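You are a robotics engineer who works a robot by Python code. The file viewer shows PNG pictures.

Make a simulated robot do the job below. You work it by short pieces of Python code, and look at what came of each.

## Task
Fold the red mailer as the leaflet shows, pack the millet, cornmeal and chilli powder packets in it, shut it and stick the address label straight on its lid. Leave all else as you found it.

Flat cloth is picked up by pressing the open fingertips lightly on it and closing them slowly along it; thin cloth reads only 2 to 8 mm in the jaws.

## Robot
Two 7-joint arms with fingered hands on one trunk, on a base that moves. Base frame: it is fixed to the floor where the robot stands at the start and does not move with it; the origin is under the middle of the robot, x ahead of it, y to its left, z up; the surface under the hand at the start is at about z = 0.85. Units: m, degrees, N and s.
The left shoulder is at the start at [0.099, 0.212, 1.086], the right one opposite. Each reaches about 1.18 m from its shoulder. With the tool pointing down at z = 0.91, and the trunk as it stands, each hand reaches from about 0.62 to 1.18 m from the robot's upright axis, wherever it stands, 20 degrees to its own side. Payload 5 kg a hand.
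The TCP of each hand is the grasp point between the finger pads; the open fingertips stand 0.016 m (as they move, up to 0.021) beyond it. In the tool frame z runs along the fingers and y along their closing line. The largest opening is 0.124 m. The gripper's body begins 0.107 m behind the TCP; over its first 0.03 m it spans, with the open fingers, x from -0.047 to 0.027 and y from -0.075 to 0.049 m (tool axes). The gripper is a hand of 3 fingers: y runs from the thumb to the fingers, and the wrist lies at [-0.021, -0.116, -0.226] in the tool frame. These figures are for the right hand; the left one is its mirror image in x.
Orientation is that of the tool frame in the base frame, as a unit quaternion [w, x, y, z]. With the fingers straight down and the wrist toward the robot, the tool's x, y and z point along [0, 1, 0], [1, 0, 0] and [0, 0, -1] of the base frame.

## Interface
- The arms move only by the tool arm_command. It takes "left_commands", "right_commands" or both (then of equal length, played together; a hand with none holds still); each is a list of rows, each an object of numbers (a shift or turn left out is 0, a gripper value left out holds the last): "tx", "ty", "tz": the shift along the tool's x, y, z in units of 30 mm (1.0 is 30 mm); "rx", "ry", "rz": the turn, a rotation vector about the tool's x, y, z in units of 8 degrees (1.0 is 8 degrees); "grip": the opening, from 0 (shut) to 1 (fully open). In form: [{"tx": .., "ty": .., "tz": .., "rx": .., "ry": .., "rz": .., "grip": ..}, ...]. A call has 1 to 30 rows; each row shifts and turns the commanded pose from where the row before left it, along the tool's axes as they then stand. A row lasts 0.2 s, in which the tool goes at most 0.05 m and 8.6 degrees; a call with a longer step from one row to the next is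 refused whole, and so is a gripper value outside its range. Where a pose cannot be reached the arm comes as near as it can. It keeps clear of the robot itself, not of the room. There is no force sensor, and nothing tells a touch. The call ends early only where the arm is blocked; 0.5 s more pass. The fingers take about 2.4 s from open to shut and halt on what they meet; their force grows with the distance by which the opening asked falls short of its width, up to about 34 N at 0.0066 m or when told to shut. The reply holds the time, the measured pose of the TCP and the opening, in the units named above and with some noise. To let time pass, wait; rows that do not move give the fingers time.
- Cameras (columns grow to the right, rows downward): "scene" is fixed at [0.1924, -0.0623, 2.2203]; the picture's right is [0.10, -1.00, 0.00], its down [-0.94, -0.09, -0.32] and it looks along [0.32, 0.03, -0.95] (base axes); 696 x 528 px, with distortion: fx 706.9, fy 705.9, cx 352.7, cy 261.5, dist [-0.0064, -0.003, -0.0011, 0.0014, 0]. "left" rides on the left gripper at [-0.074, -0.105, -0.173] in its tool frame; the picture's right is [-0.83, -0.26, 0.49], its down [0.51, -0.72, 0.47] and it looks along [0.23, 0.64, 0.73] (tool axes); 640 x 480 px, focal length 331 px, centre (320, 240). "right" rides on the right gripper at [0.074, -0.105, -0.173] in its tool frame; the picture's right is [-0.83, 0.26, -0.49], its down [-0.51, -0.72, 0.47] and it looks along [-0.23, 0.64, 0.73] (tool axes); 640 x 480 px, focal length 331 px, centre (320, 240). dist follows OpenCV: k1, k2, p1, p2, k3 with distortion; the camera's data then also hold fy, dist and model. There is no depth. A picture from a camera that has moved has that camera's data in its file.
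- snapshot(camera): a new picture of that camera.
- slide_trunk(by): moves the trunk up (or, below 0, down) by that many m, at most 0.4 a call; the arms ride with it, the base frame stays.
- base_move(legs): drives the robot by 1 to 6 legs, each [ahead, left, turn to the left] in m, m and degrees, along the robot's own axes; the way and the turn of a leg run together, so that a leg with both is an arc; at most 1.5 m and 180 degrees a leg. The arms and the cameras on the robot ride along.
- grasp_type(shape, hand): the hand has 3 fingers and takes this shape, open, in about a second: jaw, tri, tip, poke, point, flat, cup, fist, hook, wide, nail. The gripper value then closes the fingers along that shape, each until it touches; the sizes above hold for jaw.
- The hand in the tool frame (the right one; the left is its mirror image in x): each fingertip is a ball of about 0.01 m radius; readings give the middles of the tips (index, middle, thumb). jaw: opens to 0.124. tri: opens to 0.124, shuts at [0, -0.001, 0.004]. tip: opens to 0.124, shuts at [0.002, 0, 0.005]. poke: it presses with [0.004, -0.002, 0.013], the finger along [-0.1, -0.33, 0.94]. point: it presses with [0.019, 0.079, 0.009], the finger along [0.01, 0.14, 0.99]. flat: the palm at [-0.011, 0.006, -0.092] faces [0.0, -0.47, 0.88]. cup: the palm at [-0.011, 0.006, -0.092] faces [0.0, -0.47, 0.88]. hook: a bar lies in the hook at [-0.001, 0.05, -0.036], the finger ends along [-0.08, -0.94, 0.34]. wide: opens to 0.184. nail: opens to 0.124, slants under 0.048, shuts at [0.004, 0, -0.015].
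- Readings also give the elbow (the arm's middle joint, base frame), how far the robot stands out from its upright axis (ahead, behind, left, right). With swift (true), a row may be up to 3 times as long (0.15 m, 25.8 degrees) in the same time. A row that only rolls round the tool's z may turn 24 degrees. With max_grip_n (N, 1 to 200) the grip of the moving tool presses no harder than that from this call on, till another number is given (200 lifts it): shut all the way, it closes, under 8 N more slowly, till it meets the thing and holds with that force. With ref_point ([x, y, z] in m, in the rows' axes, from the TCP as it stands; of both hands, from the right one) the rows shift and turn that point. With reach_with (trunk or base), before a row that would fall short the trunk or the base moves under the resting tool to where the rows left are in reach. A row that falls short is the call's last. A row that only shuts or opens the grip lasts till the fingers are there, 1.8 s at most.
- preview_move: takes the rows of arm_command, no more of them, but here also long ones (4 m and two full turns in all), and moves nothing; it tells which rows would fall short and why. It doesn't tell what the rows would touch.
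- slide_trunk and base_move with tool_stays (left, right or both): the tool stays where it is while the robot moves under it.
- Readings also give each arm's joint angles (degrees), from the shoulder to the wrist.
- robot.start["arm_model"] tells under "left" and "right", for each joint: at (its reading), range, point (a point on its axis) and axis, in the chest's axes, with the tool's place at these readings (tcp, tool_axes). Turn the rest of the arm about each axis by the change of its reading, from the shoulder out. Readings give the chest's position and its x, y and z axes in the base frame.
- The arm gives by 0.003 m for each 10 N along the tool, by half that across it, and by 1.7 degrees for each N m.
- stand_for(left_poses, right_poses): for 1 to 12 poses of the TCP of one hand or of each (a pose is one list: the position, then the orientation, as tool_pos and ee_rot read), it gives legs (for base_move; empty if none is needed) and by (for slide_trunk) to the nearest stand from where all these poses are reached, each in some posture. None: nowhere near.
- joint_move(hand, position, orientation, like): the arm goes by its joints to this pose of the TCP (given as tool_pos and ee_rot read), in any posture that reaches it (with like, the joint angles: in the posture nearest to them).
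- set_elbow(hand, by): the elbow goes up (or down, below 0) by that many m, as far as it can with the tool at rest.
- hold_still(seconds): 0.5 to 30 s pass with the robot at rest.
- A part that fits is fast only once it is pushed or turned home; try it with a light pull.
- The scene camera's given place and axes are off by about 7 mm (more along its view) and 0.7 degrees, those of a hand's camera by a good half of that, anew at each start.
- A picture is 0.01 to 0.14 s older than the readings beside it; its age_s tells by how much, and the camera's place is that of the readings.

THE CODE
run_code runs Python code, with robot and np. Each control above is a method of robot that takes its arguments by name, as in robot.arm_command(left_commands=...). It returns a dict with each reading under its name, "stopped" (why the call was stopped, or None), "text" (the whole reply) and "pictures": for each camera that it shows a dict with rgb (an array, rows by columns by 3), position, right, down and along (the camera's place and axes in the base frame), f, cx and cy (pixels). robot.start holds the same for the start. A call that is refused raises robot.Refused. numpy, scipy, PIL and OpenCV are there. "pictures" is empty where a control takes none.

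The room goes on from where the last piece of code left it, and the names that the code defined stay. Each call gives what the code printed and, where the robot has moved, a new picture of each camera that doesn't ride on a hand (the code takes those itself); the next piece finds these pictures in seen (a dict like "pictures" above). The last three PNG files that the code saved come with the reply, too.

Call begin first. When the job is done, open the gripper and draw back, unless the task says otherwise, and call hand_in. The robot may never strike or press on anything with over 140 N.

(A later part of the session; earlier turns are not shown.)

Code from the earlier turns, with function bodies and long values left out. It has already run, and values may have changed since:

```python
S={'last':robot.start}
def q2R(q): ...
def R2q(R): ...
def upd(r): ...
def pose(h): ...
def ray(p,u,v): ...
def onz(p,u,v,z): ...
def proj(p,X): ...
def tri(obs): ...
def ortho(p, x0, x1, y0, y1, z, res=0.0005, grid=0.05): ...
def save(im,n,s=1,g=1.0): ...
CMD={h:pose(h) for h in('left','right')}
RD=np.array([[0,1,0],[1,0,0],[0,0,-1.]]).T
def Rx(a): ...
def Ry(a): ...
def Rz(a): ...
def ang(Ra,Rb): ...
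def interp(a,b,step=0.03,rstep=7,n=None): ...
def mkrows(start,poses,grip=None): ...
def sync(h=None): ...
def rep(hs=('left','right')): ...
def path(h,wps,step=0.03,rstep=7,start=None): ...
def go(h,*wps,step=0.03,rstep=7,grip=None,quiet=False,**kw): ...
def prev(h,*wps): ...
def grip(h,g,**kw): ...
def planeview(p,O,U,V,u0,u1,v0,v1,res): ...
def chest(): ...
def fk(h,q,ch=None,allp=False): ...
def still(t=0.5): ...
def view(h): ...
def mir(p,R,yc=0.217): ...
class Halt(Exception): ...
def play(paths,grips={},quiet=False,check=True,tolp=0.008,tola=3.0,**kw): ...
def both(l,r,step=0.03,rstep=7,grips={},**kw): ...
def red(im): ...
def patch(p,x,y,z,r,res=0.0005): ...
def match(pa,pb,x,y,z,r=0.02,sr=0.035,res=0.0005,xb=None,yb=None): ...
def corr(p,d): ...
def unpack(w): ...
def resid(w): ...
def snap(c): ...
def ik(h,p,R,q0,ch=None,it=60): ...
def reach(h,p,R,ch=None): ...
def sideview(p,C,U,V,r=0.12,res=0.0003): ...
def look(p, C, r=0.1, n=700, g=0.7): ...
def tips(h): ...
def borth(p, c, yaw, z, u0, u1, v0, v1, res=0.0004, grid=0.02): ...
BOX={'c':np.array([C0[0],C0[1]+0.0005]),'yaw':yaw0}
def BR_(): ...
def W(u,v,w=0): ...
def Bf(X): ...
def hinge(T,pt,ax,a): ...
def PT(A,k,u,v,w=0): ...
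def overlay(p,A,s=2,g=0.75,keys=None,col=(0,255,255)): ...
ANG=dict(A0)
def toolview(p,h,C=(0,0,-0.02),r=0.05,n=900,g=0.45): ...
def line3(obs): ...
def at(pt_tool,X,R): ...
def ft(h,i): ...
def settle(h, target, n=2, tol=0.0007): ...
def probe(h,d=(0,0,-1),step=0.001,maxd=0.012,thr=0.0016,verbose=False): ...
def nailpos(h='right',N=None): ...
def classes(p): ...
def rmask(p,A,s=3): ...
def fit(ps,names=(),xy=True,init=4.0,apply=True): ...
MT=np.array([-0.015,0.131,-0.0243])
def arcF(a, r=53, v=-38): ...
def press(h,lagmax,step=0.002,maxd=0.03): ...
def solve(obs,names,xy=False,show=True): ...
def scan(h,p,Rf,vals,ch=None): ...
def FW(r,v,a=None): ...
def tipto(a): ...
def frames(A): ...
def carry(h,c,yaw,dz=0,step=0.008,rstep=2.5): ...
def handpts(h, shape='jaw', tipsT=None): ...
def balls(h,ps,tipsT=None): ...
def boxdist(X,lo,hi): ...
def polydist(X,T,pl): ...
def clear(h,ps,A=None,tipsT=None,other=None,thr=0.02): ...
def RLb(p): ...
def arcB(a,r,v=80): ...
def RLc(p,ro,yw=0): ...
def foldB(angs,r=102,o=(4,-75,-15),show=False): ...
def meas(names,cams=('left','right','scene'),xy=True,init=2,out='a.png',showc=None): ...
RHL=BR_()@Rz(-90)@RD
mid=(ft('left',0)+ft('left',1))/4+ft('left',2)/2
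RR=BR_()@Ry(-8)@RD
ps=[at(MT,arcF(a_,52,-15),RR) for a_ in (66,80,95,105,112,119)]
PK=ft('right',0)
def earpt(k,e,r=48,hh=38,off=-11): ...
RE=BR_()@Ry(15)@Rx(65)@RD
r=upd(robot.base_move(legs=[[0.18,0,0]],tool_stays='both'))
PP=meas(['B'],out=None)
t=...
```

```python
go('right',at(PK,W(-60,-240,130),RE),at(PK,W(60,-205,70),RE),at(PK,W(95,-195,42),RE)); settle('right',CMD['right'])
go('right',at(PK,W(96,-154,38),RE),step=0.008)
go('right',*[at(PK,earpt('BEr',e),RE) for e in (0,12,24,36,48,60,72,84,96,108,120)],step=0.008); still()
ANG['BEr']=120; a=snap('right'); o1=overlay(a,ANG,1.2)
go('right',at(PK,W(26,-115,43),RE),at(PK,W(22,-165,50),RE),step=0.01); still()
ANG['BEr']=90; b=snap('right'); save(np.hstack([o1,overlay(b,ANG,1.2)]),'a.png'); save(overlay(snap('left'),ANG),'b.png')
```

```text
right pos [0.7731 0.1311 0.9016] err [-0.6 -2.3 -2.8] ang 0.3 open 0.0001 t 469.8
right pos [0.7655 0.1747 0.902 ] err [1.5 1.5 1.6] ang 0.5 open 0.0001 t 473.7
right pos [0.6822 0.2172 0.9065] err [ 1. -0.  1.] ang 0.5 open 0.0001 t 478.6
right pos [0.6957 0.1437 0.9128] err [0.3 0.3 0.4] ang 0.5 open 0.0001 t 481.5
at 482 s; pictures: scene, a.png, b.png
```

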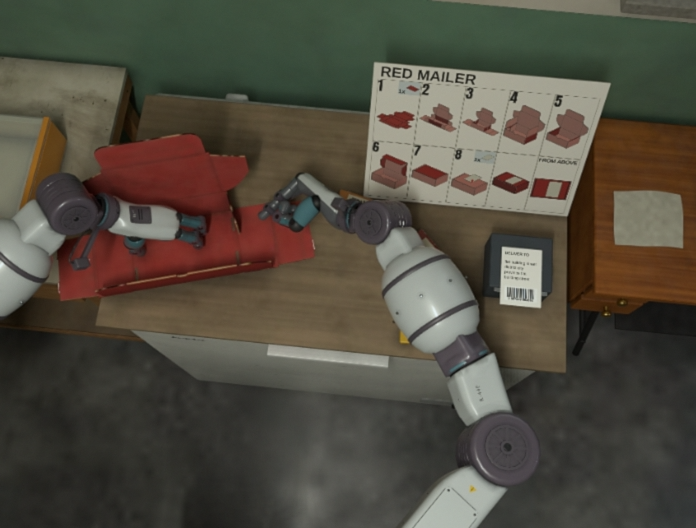

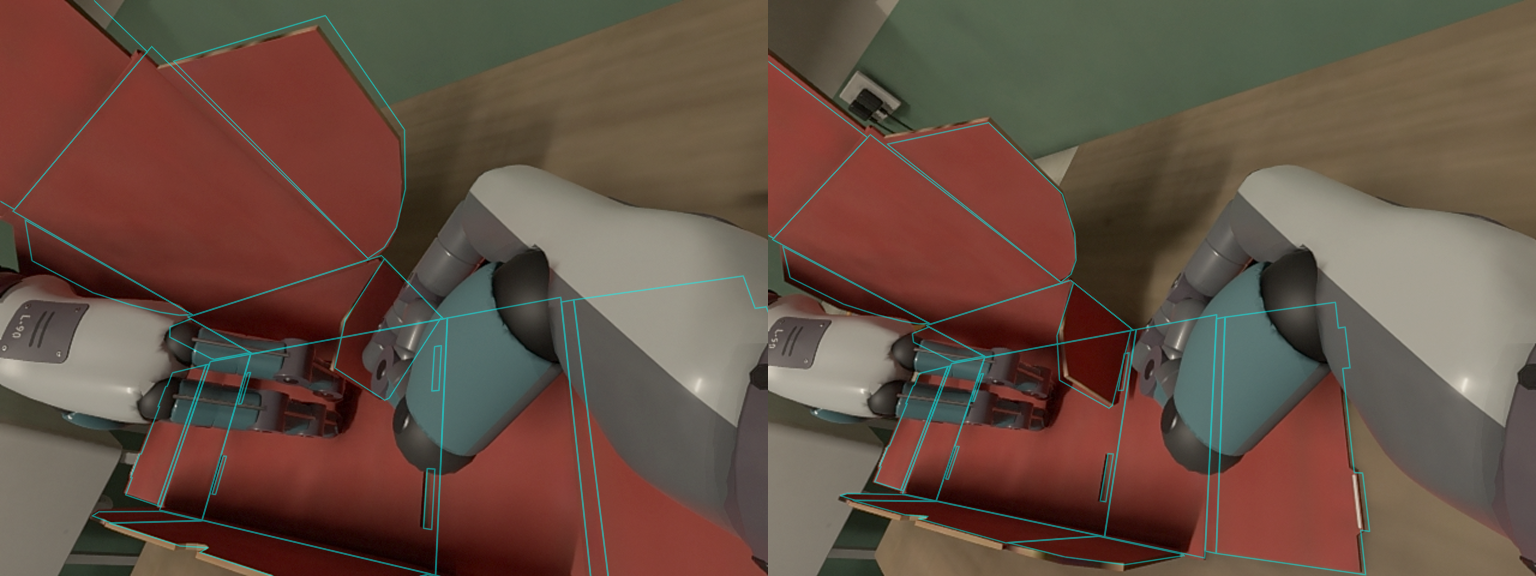

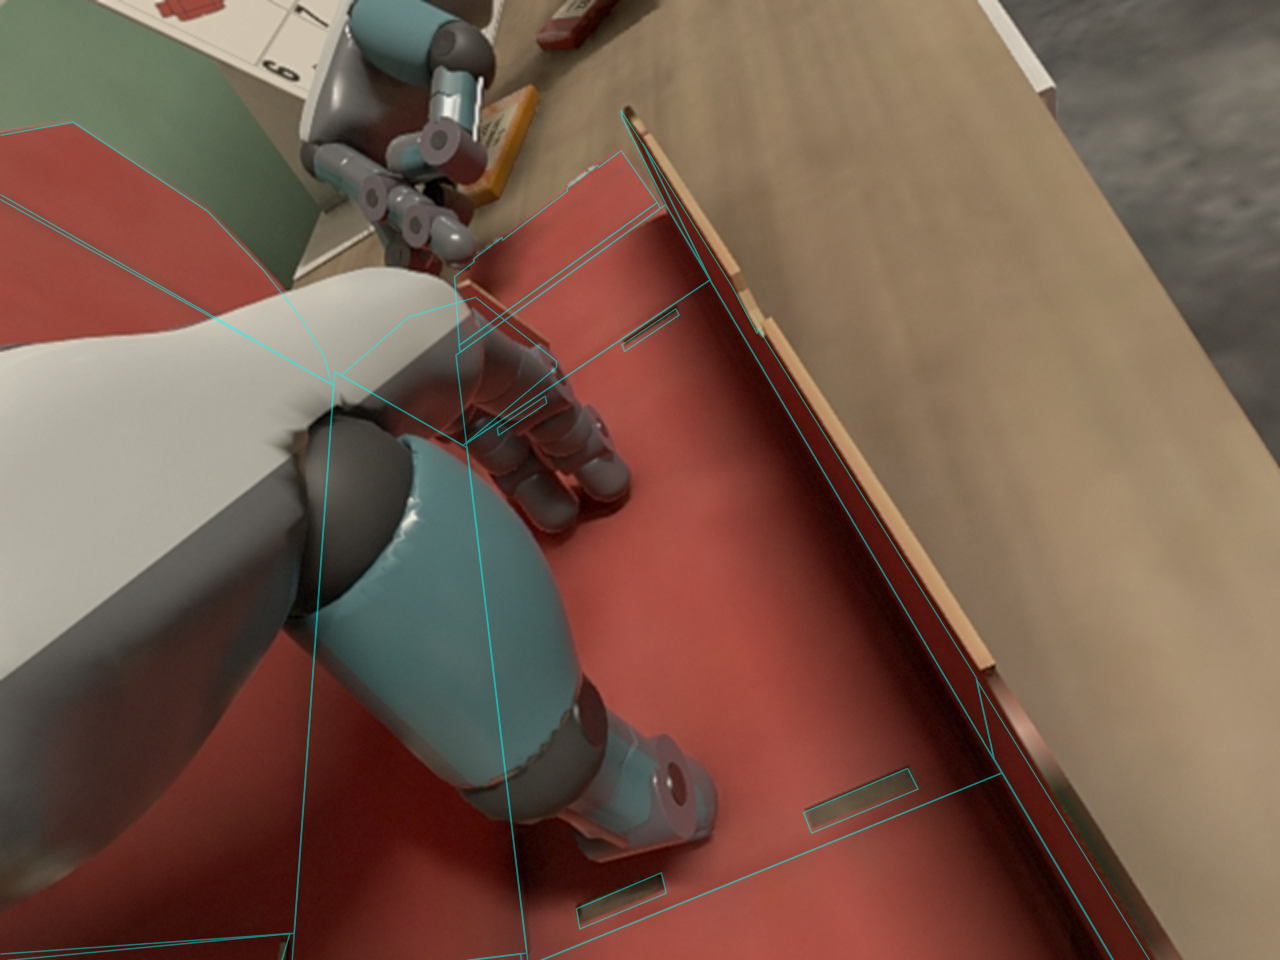

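```python
solve([(snap('left'),'BEr',(123,-169.5),(232,141.5))],['BEr'])
go('right',at(PK,W(0,-200,55),RE),at(PK,W(-95,-200,45),RE)); settle('right',CMD['right'])
go('right',at(PK,W(-100,-154,38),RE),step=0.008)
go('right',*[at(PK,earpt('FEr',e),RE) for e in (0,12,24,36,48,60,72,84,96,108,120)],step=0.008); still()
go('right',at(PK,W(-26,-115,42),RE),at(PK,W(-22,-175,55),RE),step=0.01); still()
ANG['FEr']=86; b=snap('right'); save(overlay(b,ANG),'a.png'); l=snap('left'); save(overlay(l,ANG),'b.png')
```

```text
{'BEr': 77.4} [0.6325 0.303 ] 15.1 res [ 2.5 -1.5]
right pos [0.5953 0.082  0.9089] err [3.8 2.9 1.5] ang 0.4 open 0.0001 t 483.7
right pos [0.5743 0.1204 0.8979] err [-0.4 -1.9 -2.5] ang 0.5 open 0.0001 t 487.7
right pos [0.6273 0.2016 0.9029] err [-2.5 -1.8 -0.7] ang 0.6 open 0.0001 t 493.5
right pos [0.6541 0.12   0.9153] err [-1.4 -2.3 -2.1] ang 0.5 open 0.0001 t 496.5
at 497 s; pictures: scene, a.png, b.png
```

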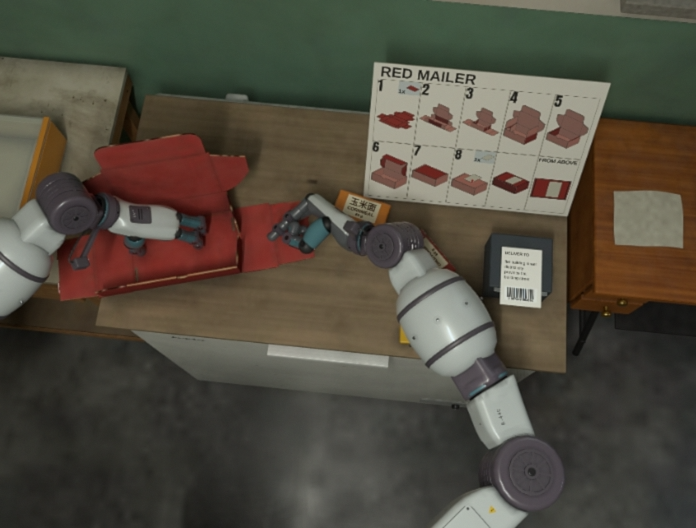

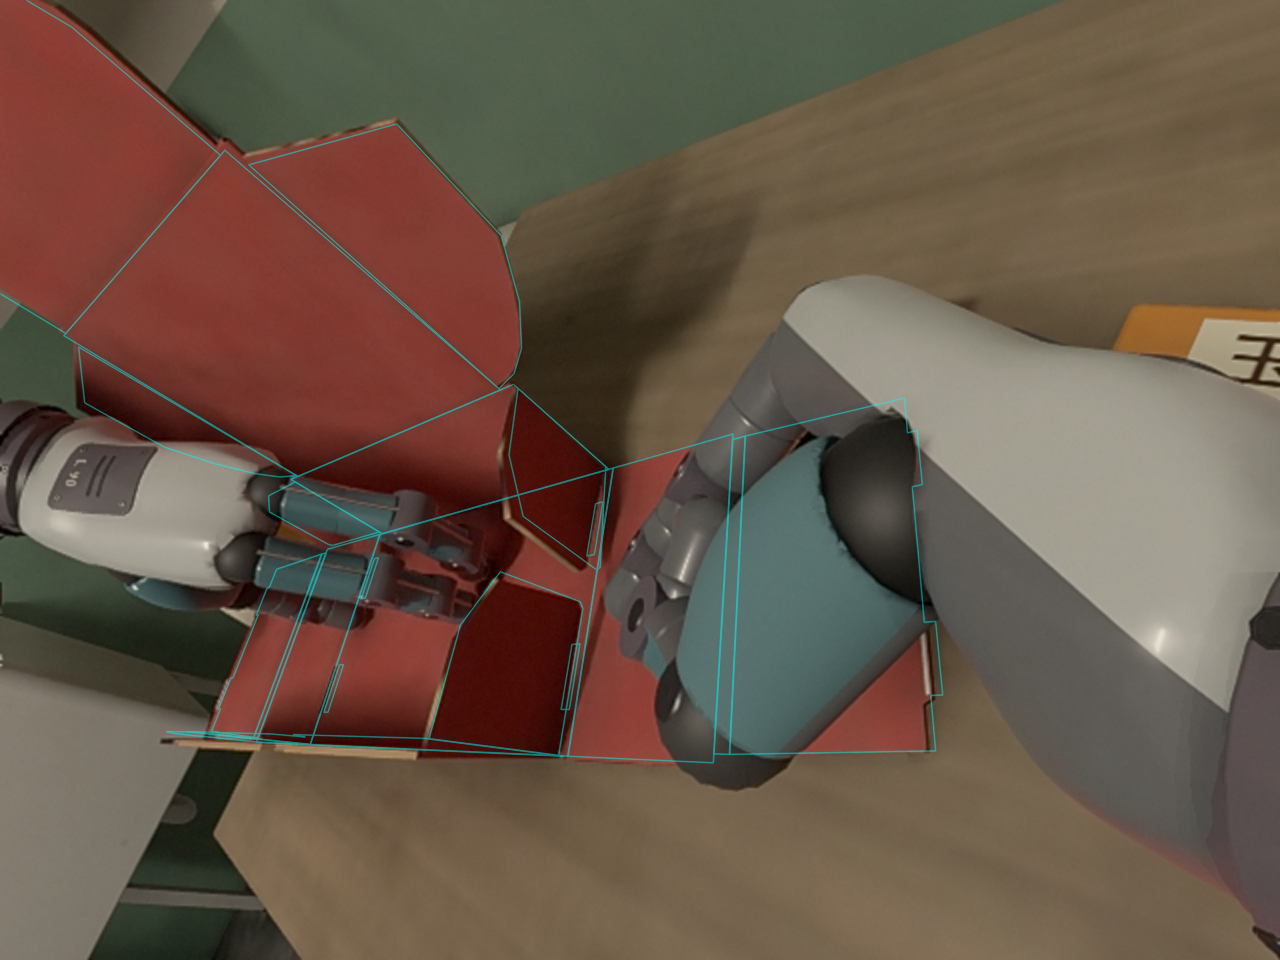

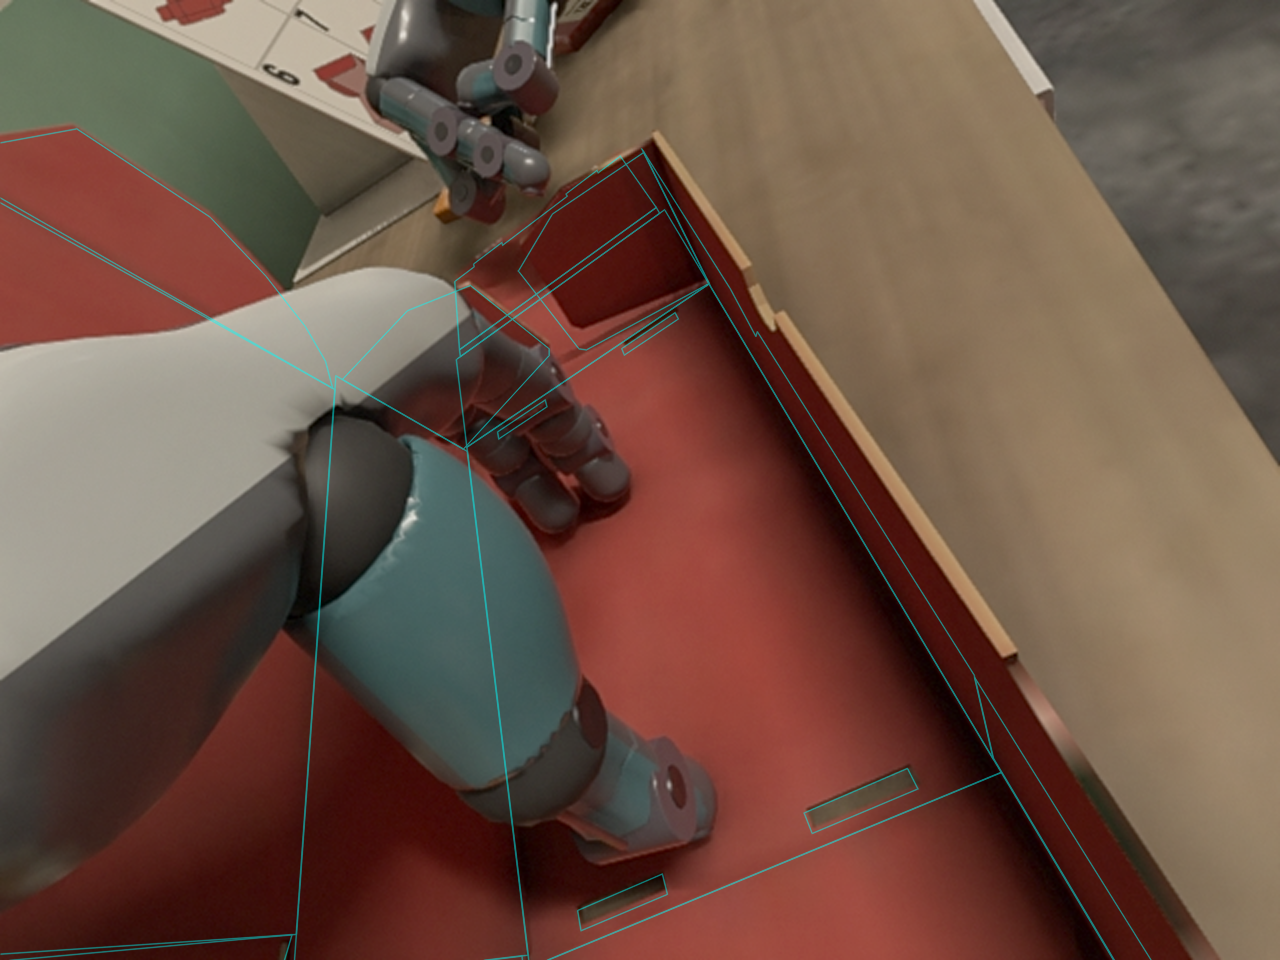

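```python
ANG['BEr']=82
solve([(l,'F',(-139.5,104.5),(503,330)),(l,'F',(-139.5,-104.5),(326.5,68))],['F'])
go('right',CMD['right'][0]+BR_()@[-0.02,-0.05,0.10])
go('left',CMD['left'][0]+[0,0,0.03],step=0.01,tolp=0.02); go('left',CMD['left'][0]+BR_()@[-0.01,0,0.10],CMD['left'][0]+BR_()@[-0.06,0.18,0.12])
upd(robot.grasp_type(shape='jaw',hand='right')); grip('right',0.33); upd(robot.grasp_type(shape='poke',hand='left')); still(); sync()
RHR=BR_()@Rz(90)@RD; midR=(ft('right',0)+ft('right',1))/4+ft('right',2)/2
tH=at(midR,W(4,-26,22),RHR); print(reach('right',*tH),clear('right',at(midR,W(4,-26,13),RHR),thr=0.03))
PKL=ft('left',0); REL=BR_()@Ry(15)@Rx(-62)@RD
for q_ in[(95,195,42),(96,154,38),(-95,200,45)]:
    t=at(PKL,W(*q_),REL); print(q_,reach('left',*t)[1:],clear('left',t,thr=0.04))
for k in('BEl','FEl'):
  for e in(0,60,122):
    t=at(PKL,earpt(k,e),REL); print(k,e,reach('left',*t)[1:],clear('left',t,{k:e},other=(tH,),thr=0.02))
```

```text
{'F': 81.5} [0.6325 0.303 ] 15.1 res [0.2 0.  0.6 1.9]
right pos [0.6477 0.0663 1.0161] err [-1.5 -2.5 -1.3] ang 0.5 open 0.0001 t 498.4
left pos [0.6315 0.3341 0.904 ] err [-0.   0.7 -1.9] ang 0.3 open 0.0935 t 499.6
left pos [0.5276 0.4907 1.027 ] err [ 0.8 -0.9  1.1] ang 0.3 open 0.0935 t 502.3
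right opening 0.0407 [[0.0088, 0.03, 0.0052], [-0.0151, 0.0303, 0.0046], [-0.0003, -0.0306, 0.0036]]
(array([119.,  18., -71.,  68., 108., -82., -57.]), np.float64(0.0), np.float64(33.1)) base:1(thumb2) board:2(thumb2) FEr:19(thumb1) BEr:23(thumb1)
(95, 195, 42) (np.float64(0.0), np.float64(49.2)) incub:7(palm) BEl:22(index2)
(96, 154, 38) (np.float64(0.0), np.float64(48.5)) BEl:12(index2) incub:24(palm) Sl:36(index2) board:38(index2)
(-95, 200, 45) (np.float64(0.0), np.float64(19.2)) FEl:25(index2) Il:28(middle1)
BEl 0 (np.float64(0.0), np.float64(46.6)) BEl:1(index2)
BEl 60 (np.float64(0.0), np.float64(38.3)) BEl:1(index2)
BEl 122 (np.float64(0.0), np.float64(36.3)) BEl:1(index2) hand:36(index2/middle1)
FEl 0 (np.float64(0.0), np.float64(19.4)) FEl:-9(index2) Il:20(middle1)
FEl 60 (np.float64(0.0), np.float64(25.9)) FEl:1(index2)
FEl 122 (np.float64(0.0), np.float64(27.2)) FEl:1(index2)
at 508 s; pictures: scene
```

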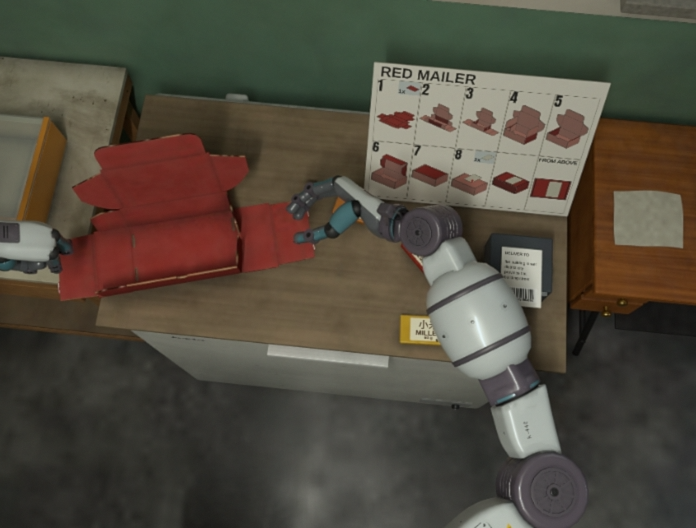

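```python
go('right',(tH[0]+BR_()@[-0.02,-0.04,0.15],RHR),(tH[0]+[0,0,0.05],RHR),tH); settle('right',tH); press('right',0.005)
RS=BR_()@Ry(18)@Rx(-48)@RD
ps=[at(PKL,W(60,205,130),RS),at(PKL,W(97,190,80),RS),at(PKL,W(97,184,44),RS),at(PKL,W(97,154,38),REL)]
for t in ps: print(clear('left',t,thr=0.03))
go('left',*ps[:3]); settle('left',CMD['left']); go('left',ps[3],step=0.008,rstep=4)
go('left',*[at(PKL,earpt('BEl',e),REL) for e in (0,12,24,36,48,60,72,84,96,108,121)],step=0.008); still()
go('left',at(PKL,W(26,115,43),REL),at(PKL,W(22,165,50),REL),step=0.01); still()
ANG['BEl']=86; save(overlay(snap('left'),ANG),'a.png')
go('left',at(PKL,W(0,200,55),REL),at(PKL,W(-98,200,45),REL)); settle('left',CMD['left'])
go('left',at(PKL,W(-104,154,38),REL),step=0.008)
ANG['F']=84
go('left',*[at(PKL,earpt('FEl',e),REL) for e in (0,12,24,36,48,60,72,84,96,108,120)],step=0.008); still()
go('left',at(PKL,W(-22,112,42),REL),at(PKL,W(-15,175,55),REL),step=0.01); still()
ANG['FEl']=86; save(overlay(snap('left'),ANG),'b.png'); save(overlay(snap('right'),ANG),'c.png')
```

```text
right pos [0.6433 0.2783 0.8846] err [ 1.9 -0.4 -5.6] ang 0.3 open 0.0407 t 513.3
right lags [-0.6, 0.8, -0.3, -0.1, -0.2, 1.7, 3.7, 5.3] ang 0.4 tips [[-7.6, -2.4, 13.9], [15.1, 2.2, 12.7], [0.6, -49.3, 14.8]]


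BEl:16(index2)
BEl:12(index2) incub:24(palm)
left pos [0.6712 0.5144 0.9048] err [-2.5  3.5 -4.3] ang 0.1 open 0.0002 t 525.5
left pos [0.6821 0.4808 0.902 ] err [ 0.9 -0.9  0.5] ang 0.2 open 0.0002 t 529.3
left pos [0.6316 0.4005 0.9078] err [ 0.4 -0.6  1.3] ang 0.3 open 0.0002 t 534.3
left pos [0.606  0.4705 0.9156] err [ 0.1 -2.3  2.1] ang 0.2 open 0.0002 t 537.1
left pos [0.4798 0.4748 0.9116] err [-1.1 -0.6  3.1] ang 0.3 open 0.0002 t 539.4
left pos [0.4861 0.4296 0.9009] err [-1.   0.2 -0.6] ang 0.4 open 0.0002 t 543.5
left pos [0.5754 0.3874 0.9055] err [-2.5 -0.2 -0.7] ang 0.3 open 0.0002 t 548.6
left pos [0.5692 0.4722 0.9191] err [ 1.7 -0.6  0.6] ang 0.5 open 0.0002 t 551.6
at 552 s; pictures: scene, a.png, b.png, c.png
```

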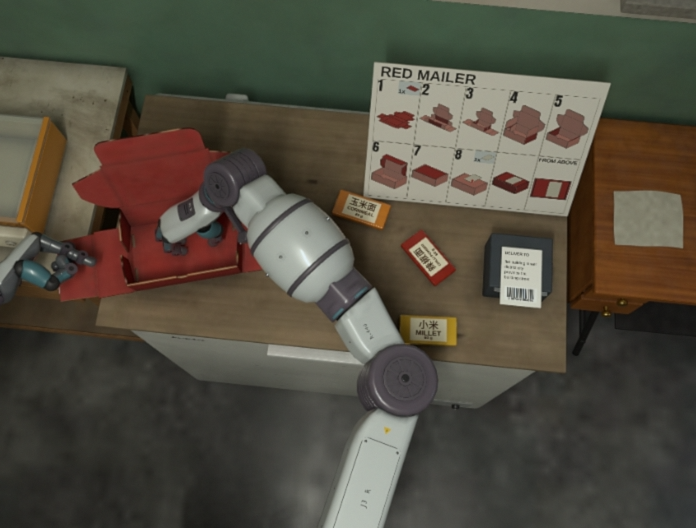

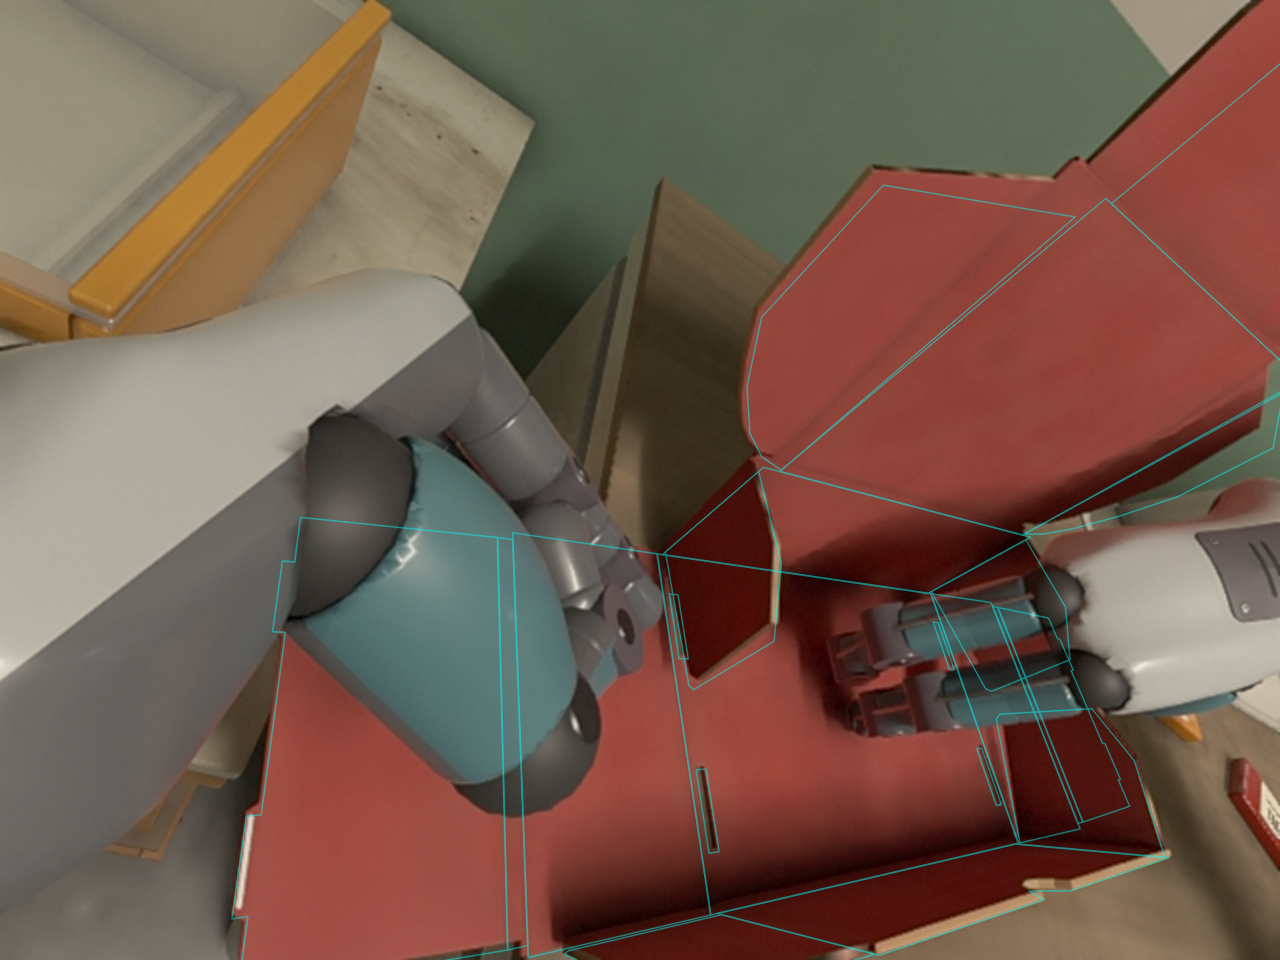

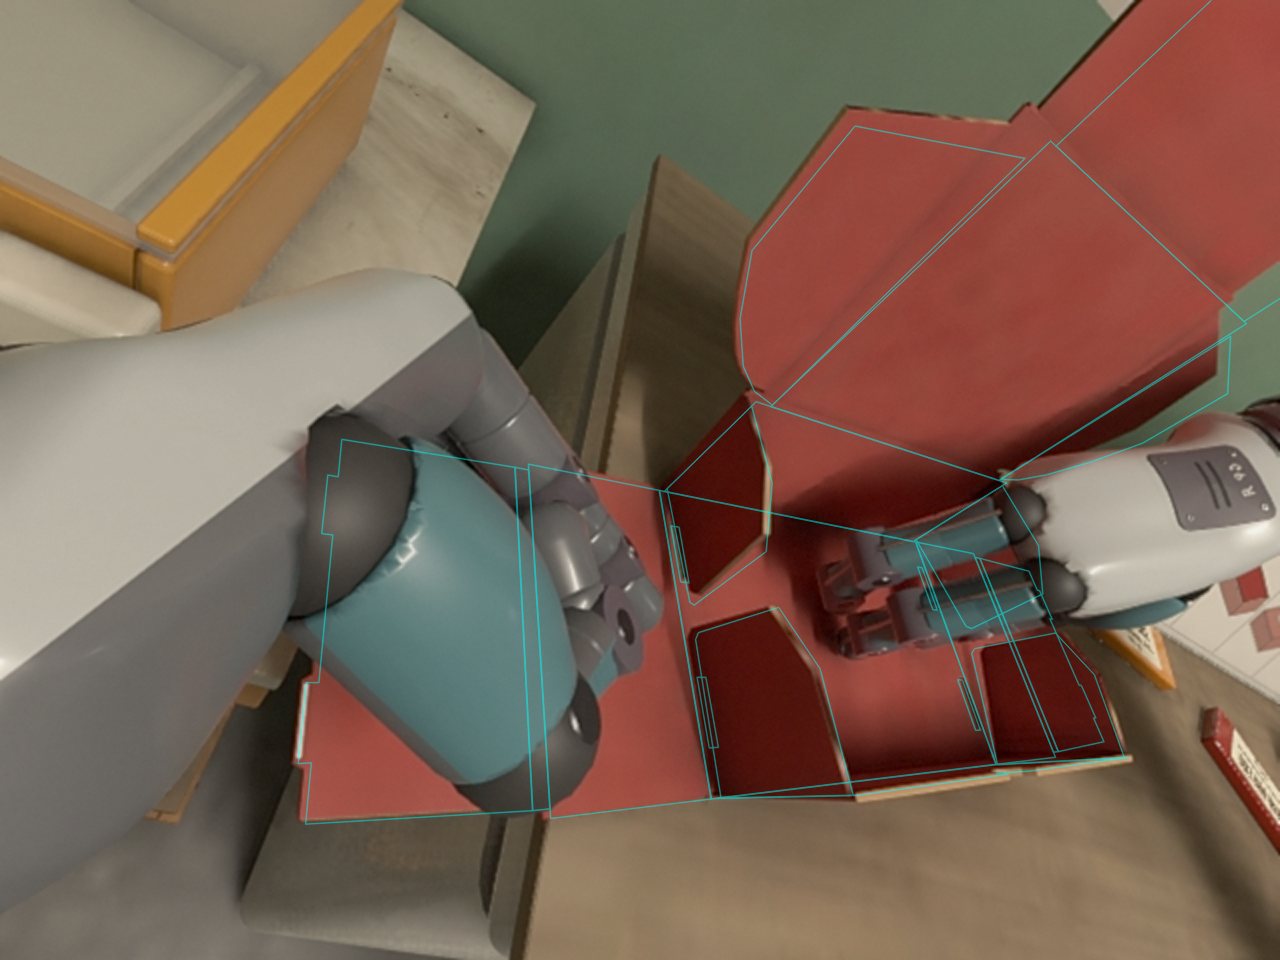

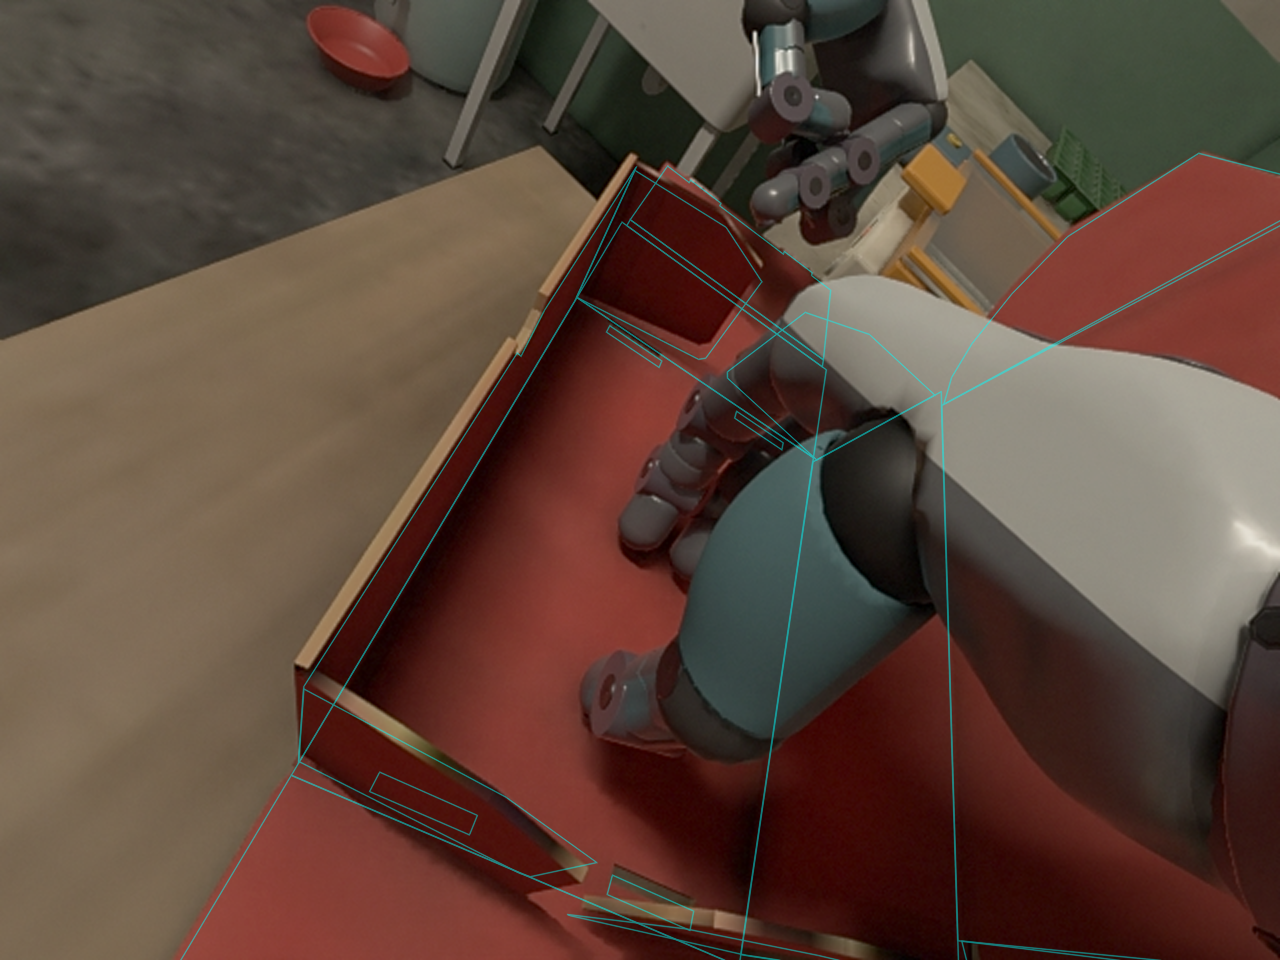

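```python
ANG['B']=79; ANG['F']=81
PP=meas(['B'],out=None,init=1)
still(15); PP=meas(['B'],out=None,xy=False,init=1)
solve([(PP['right'],'F',(-139.5,104.5),(318,78.5)),(PP['right'],'F',(-139.5,-104.5),(154,333))],['F'])
save(overlay(PP['left'],ANG),'a.png')
```

```text
box [0.6335 0.3052] yaw 15.52 {'B': 80.5}
box [0.6335 0.3052] yaw 15.52 {'B': 80.2}
{'F': 81.7} [0.6335 0.3052] 15.5 res [-2.4  1.2 -0.9  4. ]
at 567 s; pictures: scene, a.png
```

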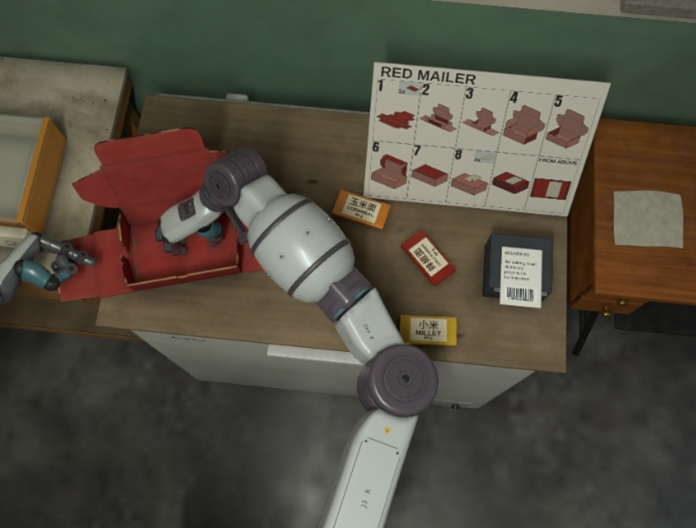

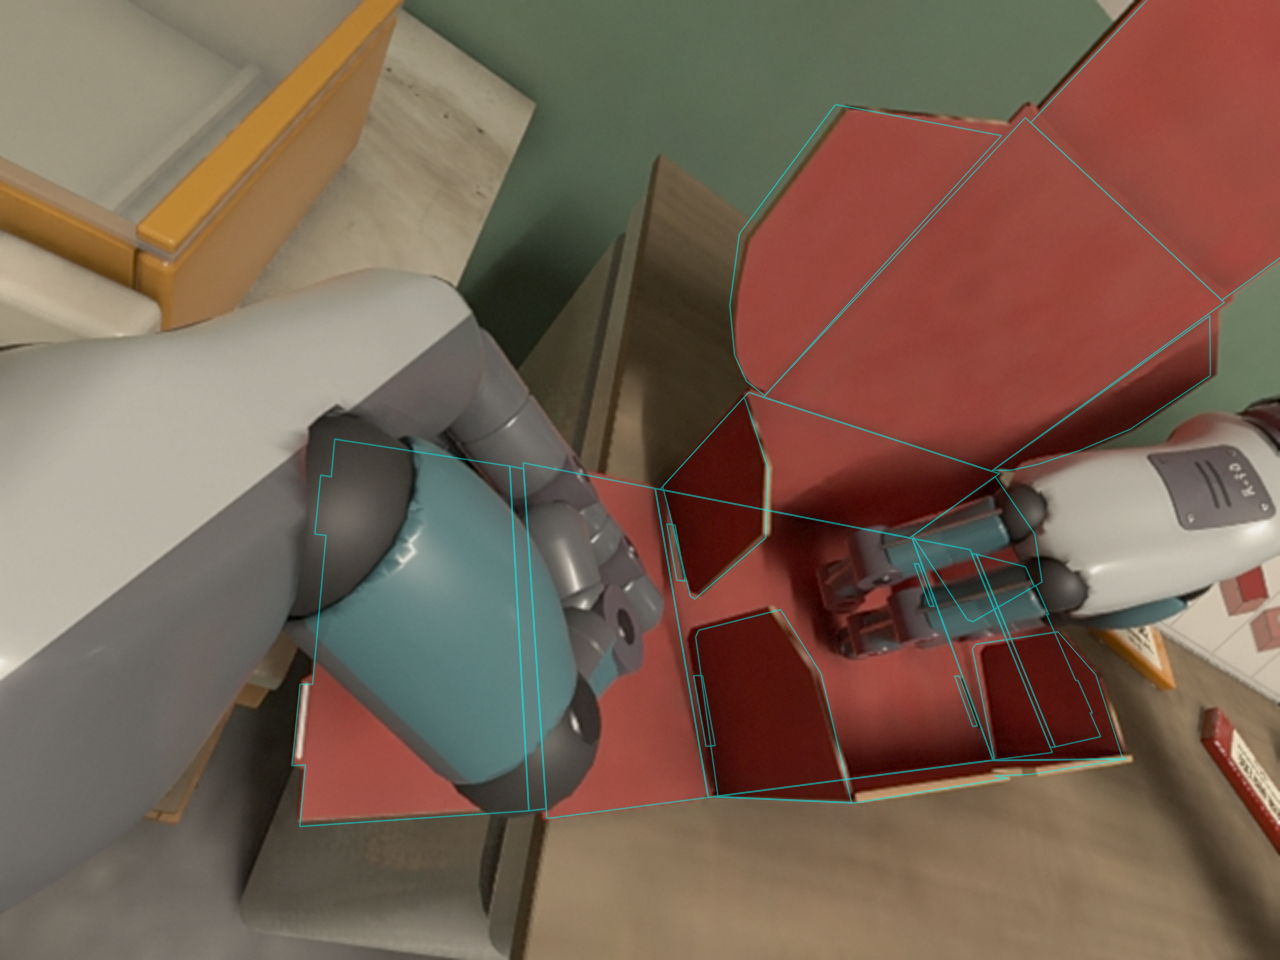

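```python
go('left',CMD['left'][0]+BR_()@[-0.06,0.06,0.10])
upd(robot.grasp_type(shape='flat',hand='left')); still(); sync('left'); ML=ft('left',1); print(S['last']['left_fingertips'])
def sidept(s,Sa,r=132,u=0,off=-10.5):
    k='Sl' if s>0 else 'Sr'; return PT({**ANG,k:Sa},k,u,s*(107.5+r),off)
RF=lambda p,y=-70: BR_()@Rz(y)@Ry(p)@RD
for q_ in[(0,285,80),(0,283,-22),(0,240,-24)]:
    t=at(ML,W(*q_),RF(-12)); print(q_,reach('left',*t)[1:],clear('left',t,thr=0.04))
for a,pp,y in[(0,-12,-70),(15,-12,-70),(30,-10,-72),(60,-5,-80),(90,0,-85)]:
    t=at(ML,sidept(1,a),RF(pp,y)); print(a,reach('left',*t)[1:],clear('left',t,dict(Sl=a),other=(CMD['right'],),thr=0.03))
```

```text
left pos [0.4919 0.5129 1.0164] err [-1.8 -1.7 -2.1] ang 0.5 open 0.0002 t 568.5
[[-0.016, 0.1145, -0.0264], [0.0151, 0.132, -0.0249], [-0.0522, 0.0686, -0.0578]]
(0, 285, 80) (np.float64(0.0), np.float64(39.4)) 
(0, 283, -22) (np.float64(0.0001), np.float64(37.8)) Il:26(middle2)
(0, 240, -24) (np.float64(0.0001), np.float64(38.0)) Il:-2(index2)
0 (np.float64(0.0), np.float64(37.7)) Il:-9(middle2)
15 (np.float64(0.0), np.float64(36.9)) Il:-5(index2)
30 (np.float64(0.0), np.float64(37.7)) Il:0(middle2)
60 (np.float64(0.0), np.float64(42.9)) Il:1(middle2)
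90 (np.float64(0.0), np.float64(34.4)) Il:1(middle2)
at 570 s; pictures: scene
```

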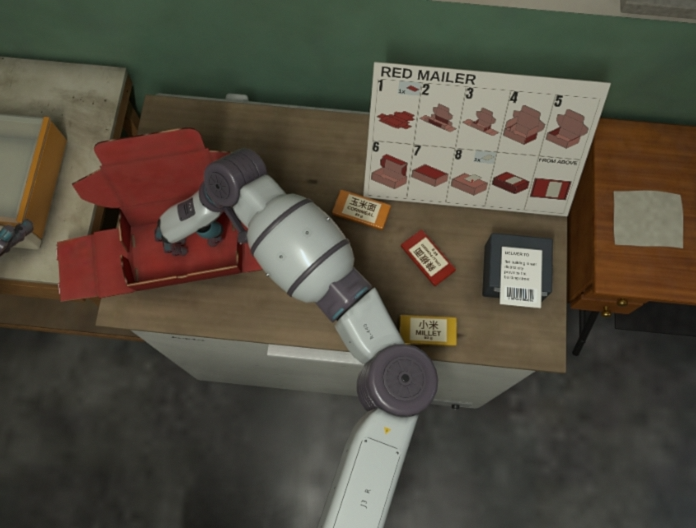

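```python
go('left',at(ML,W(0,290,90),RF(-12)),at(ML,W(0,285,20),RF(-12))); settle('left',CMD['left'])
go('left',at(ML,W(0,285,-27),RF(-12)),at(ML,W(0,238,-28),RF(-12)),step=0.01)
seq=[(0,-12,-70),(8,-12,-70),(15,-12,-70),(25,-11,-71),(35,-10,-73),(45,-8,-76),(55,-6,-79),(65,-4,-82),(75,-2,-84),(86,0,-85)]
go('left',*[at(ML,sidept(1,a,129),RF(pp,y)) for a,pp,y in seq],step=0.008); still()
ANG['Sl']=86; PP=meas(['Sl','Il'],out=None,xy=False); save(overlay(PP['left'],ANG),'a.png'); save(overlay(PP['right'],ANG),'b.png')
```

```text
left pos [0.474  0.6728 0.8339] err [1.1 0.9 1.7] ang 0.3 open 0.0 t 573.9
left pos [0.487  0.6257 0.7856] err [ 1.5 -1.   1.4] ang 0.4 open 0.0 t 578.1
left pos [0.5395 0.5439 0.9678] err [ 0.4 -2.   0.7] ang 0.2 open 0.0 t 586.0
box [0.6335 0.3052] yaw 15.52 {'Sl': 92.0, 'Il': 0.5}
at 587 s; pictures: scene, a.png, b.png
```

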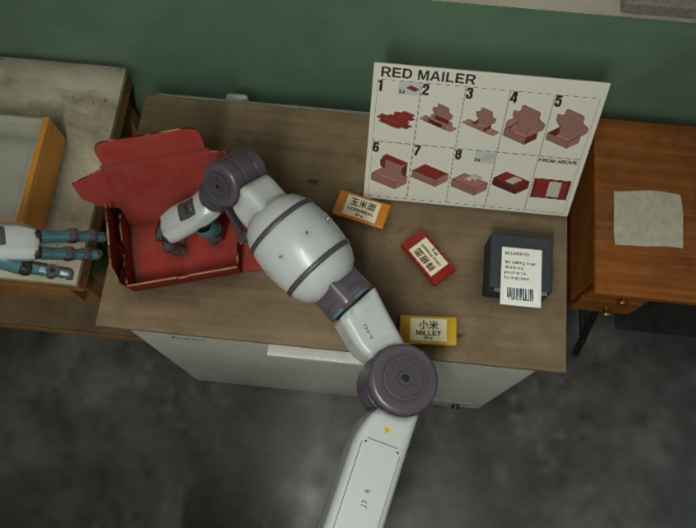

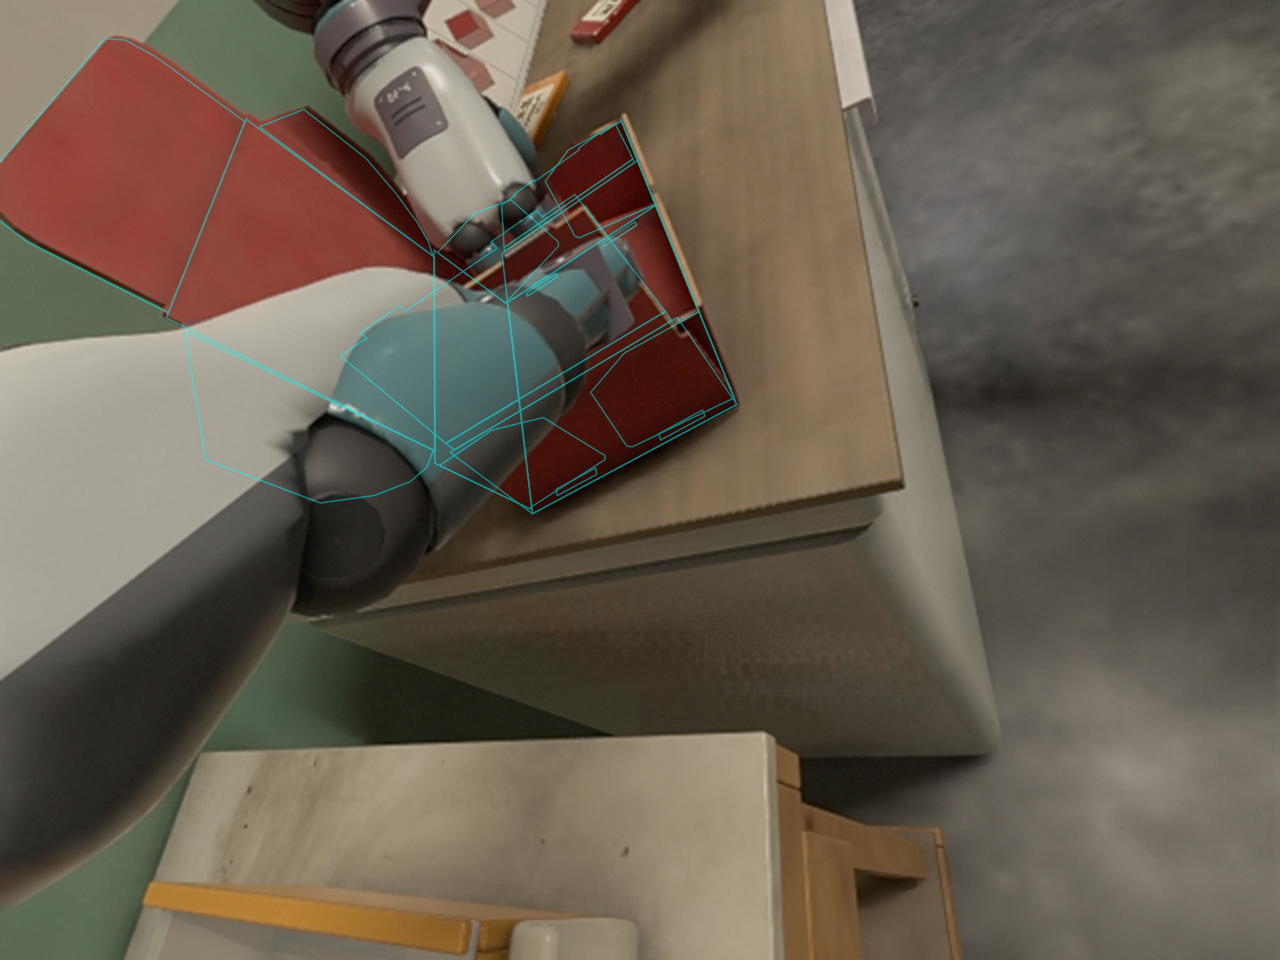

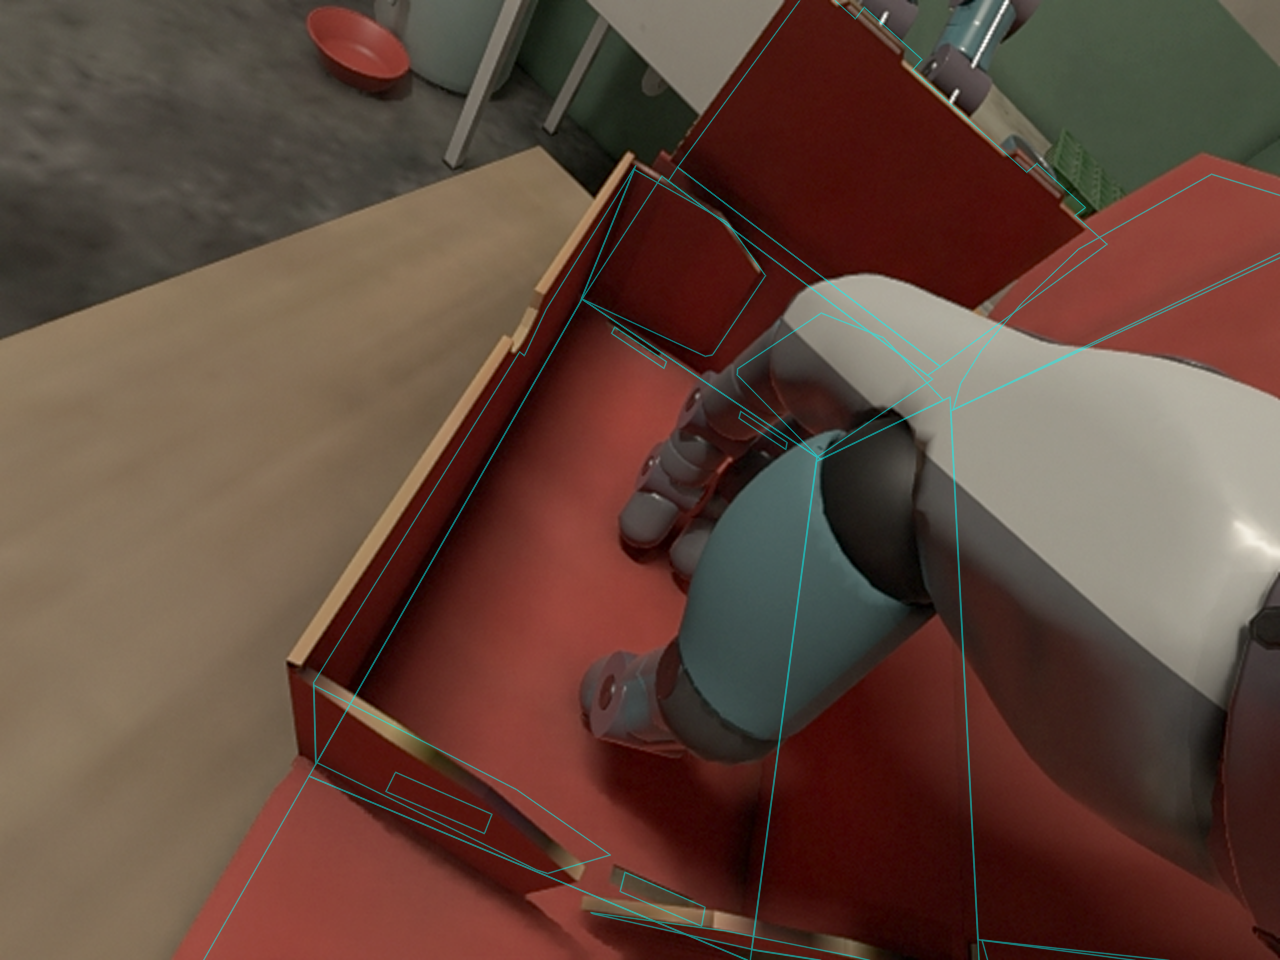

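```python
def rollpt(s,al,d=50,u=0,Sa=91,off=-10.5):
    k='l' if s>0 else 'r'; A={**ANG,'S'+k:Sa,'M'+k:al/2,'I'+k:al/2}
    return PT(A,'I'+k,u,s*(185.5+d),off)
seq=[(0,0),(10,0),(20,0),(30,1),(40,2),(50,3)]
go('left',*[at(ML,rollpt(1,a,50,5),RF(pp,-88)) for a,pp in seq],step=0.006); still()
ANG['Sl']=91;ANG['Ml']=25;ANG['Il']=25
a=snap('right'); b=snap('left'); save(np.hstack([overlay(b,ANG,1.2),overlay(a,ANG,1.2)]),'a.png')
seq=[(60,4),(70,6),(80,8),(90,10)]
go('left',*[at(ML,rollpt(1,a,50,5),RF(pp,-88)) for a,pp in seq],step=0.006); still()
ANG['Ml']=45;ANG['Il']=45
a=snap('right'); b=snap('left'); save(a,'b.png',2,0.6); save(overlay(b,ANG,2,0.6),'c.png')
```

```text
left pos [0.5661 0.4956 0.9639] err [ 1.3 -1.9  0.9] ang 0.4 open 0.0 t 589.7
left pos [0.5691 0.4794 0.9526] err [-0.6 -0.3  4.6] ang 2.1 open 0.0 t 591.8
at 592 s; pictures: scene, a.png, b.png, c.png
```

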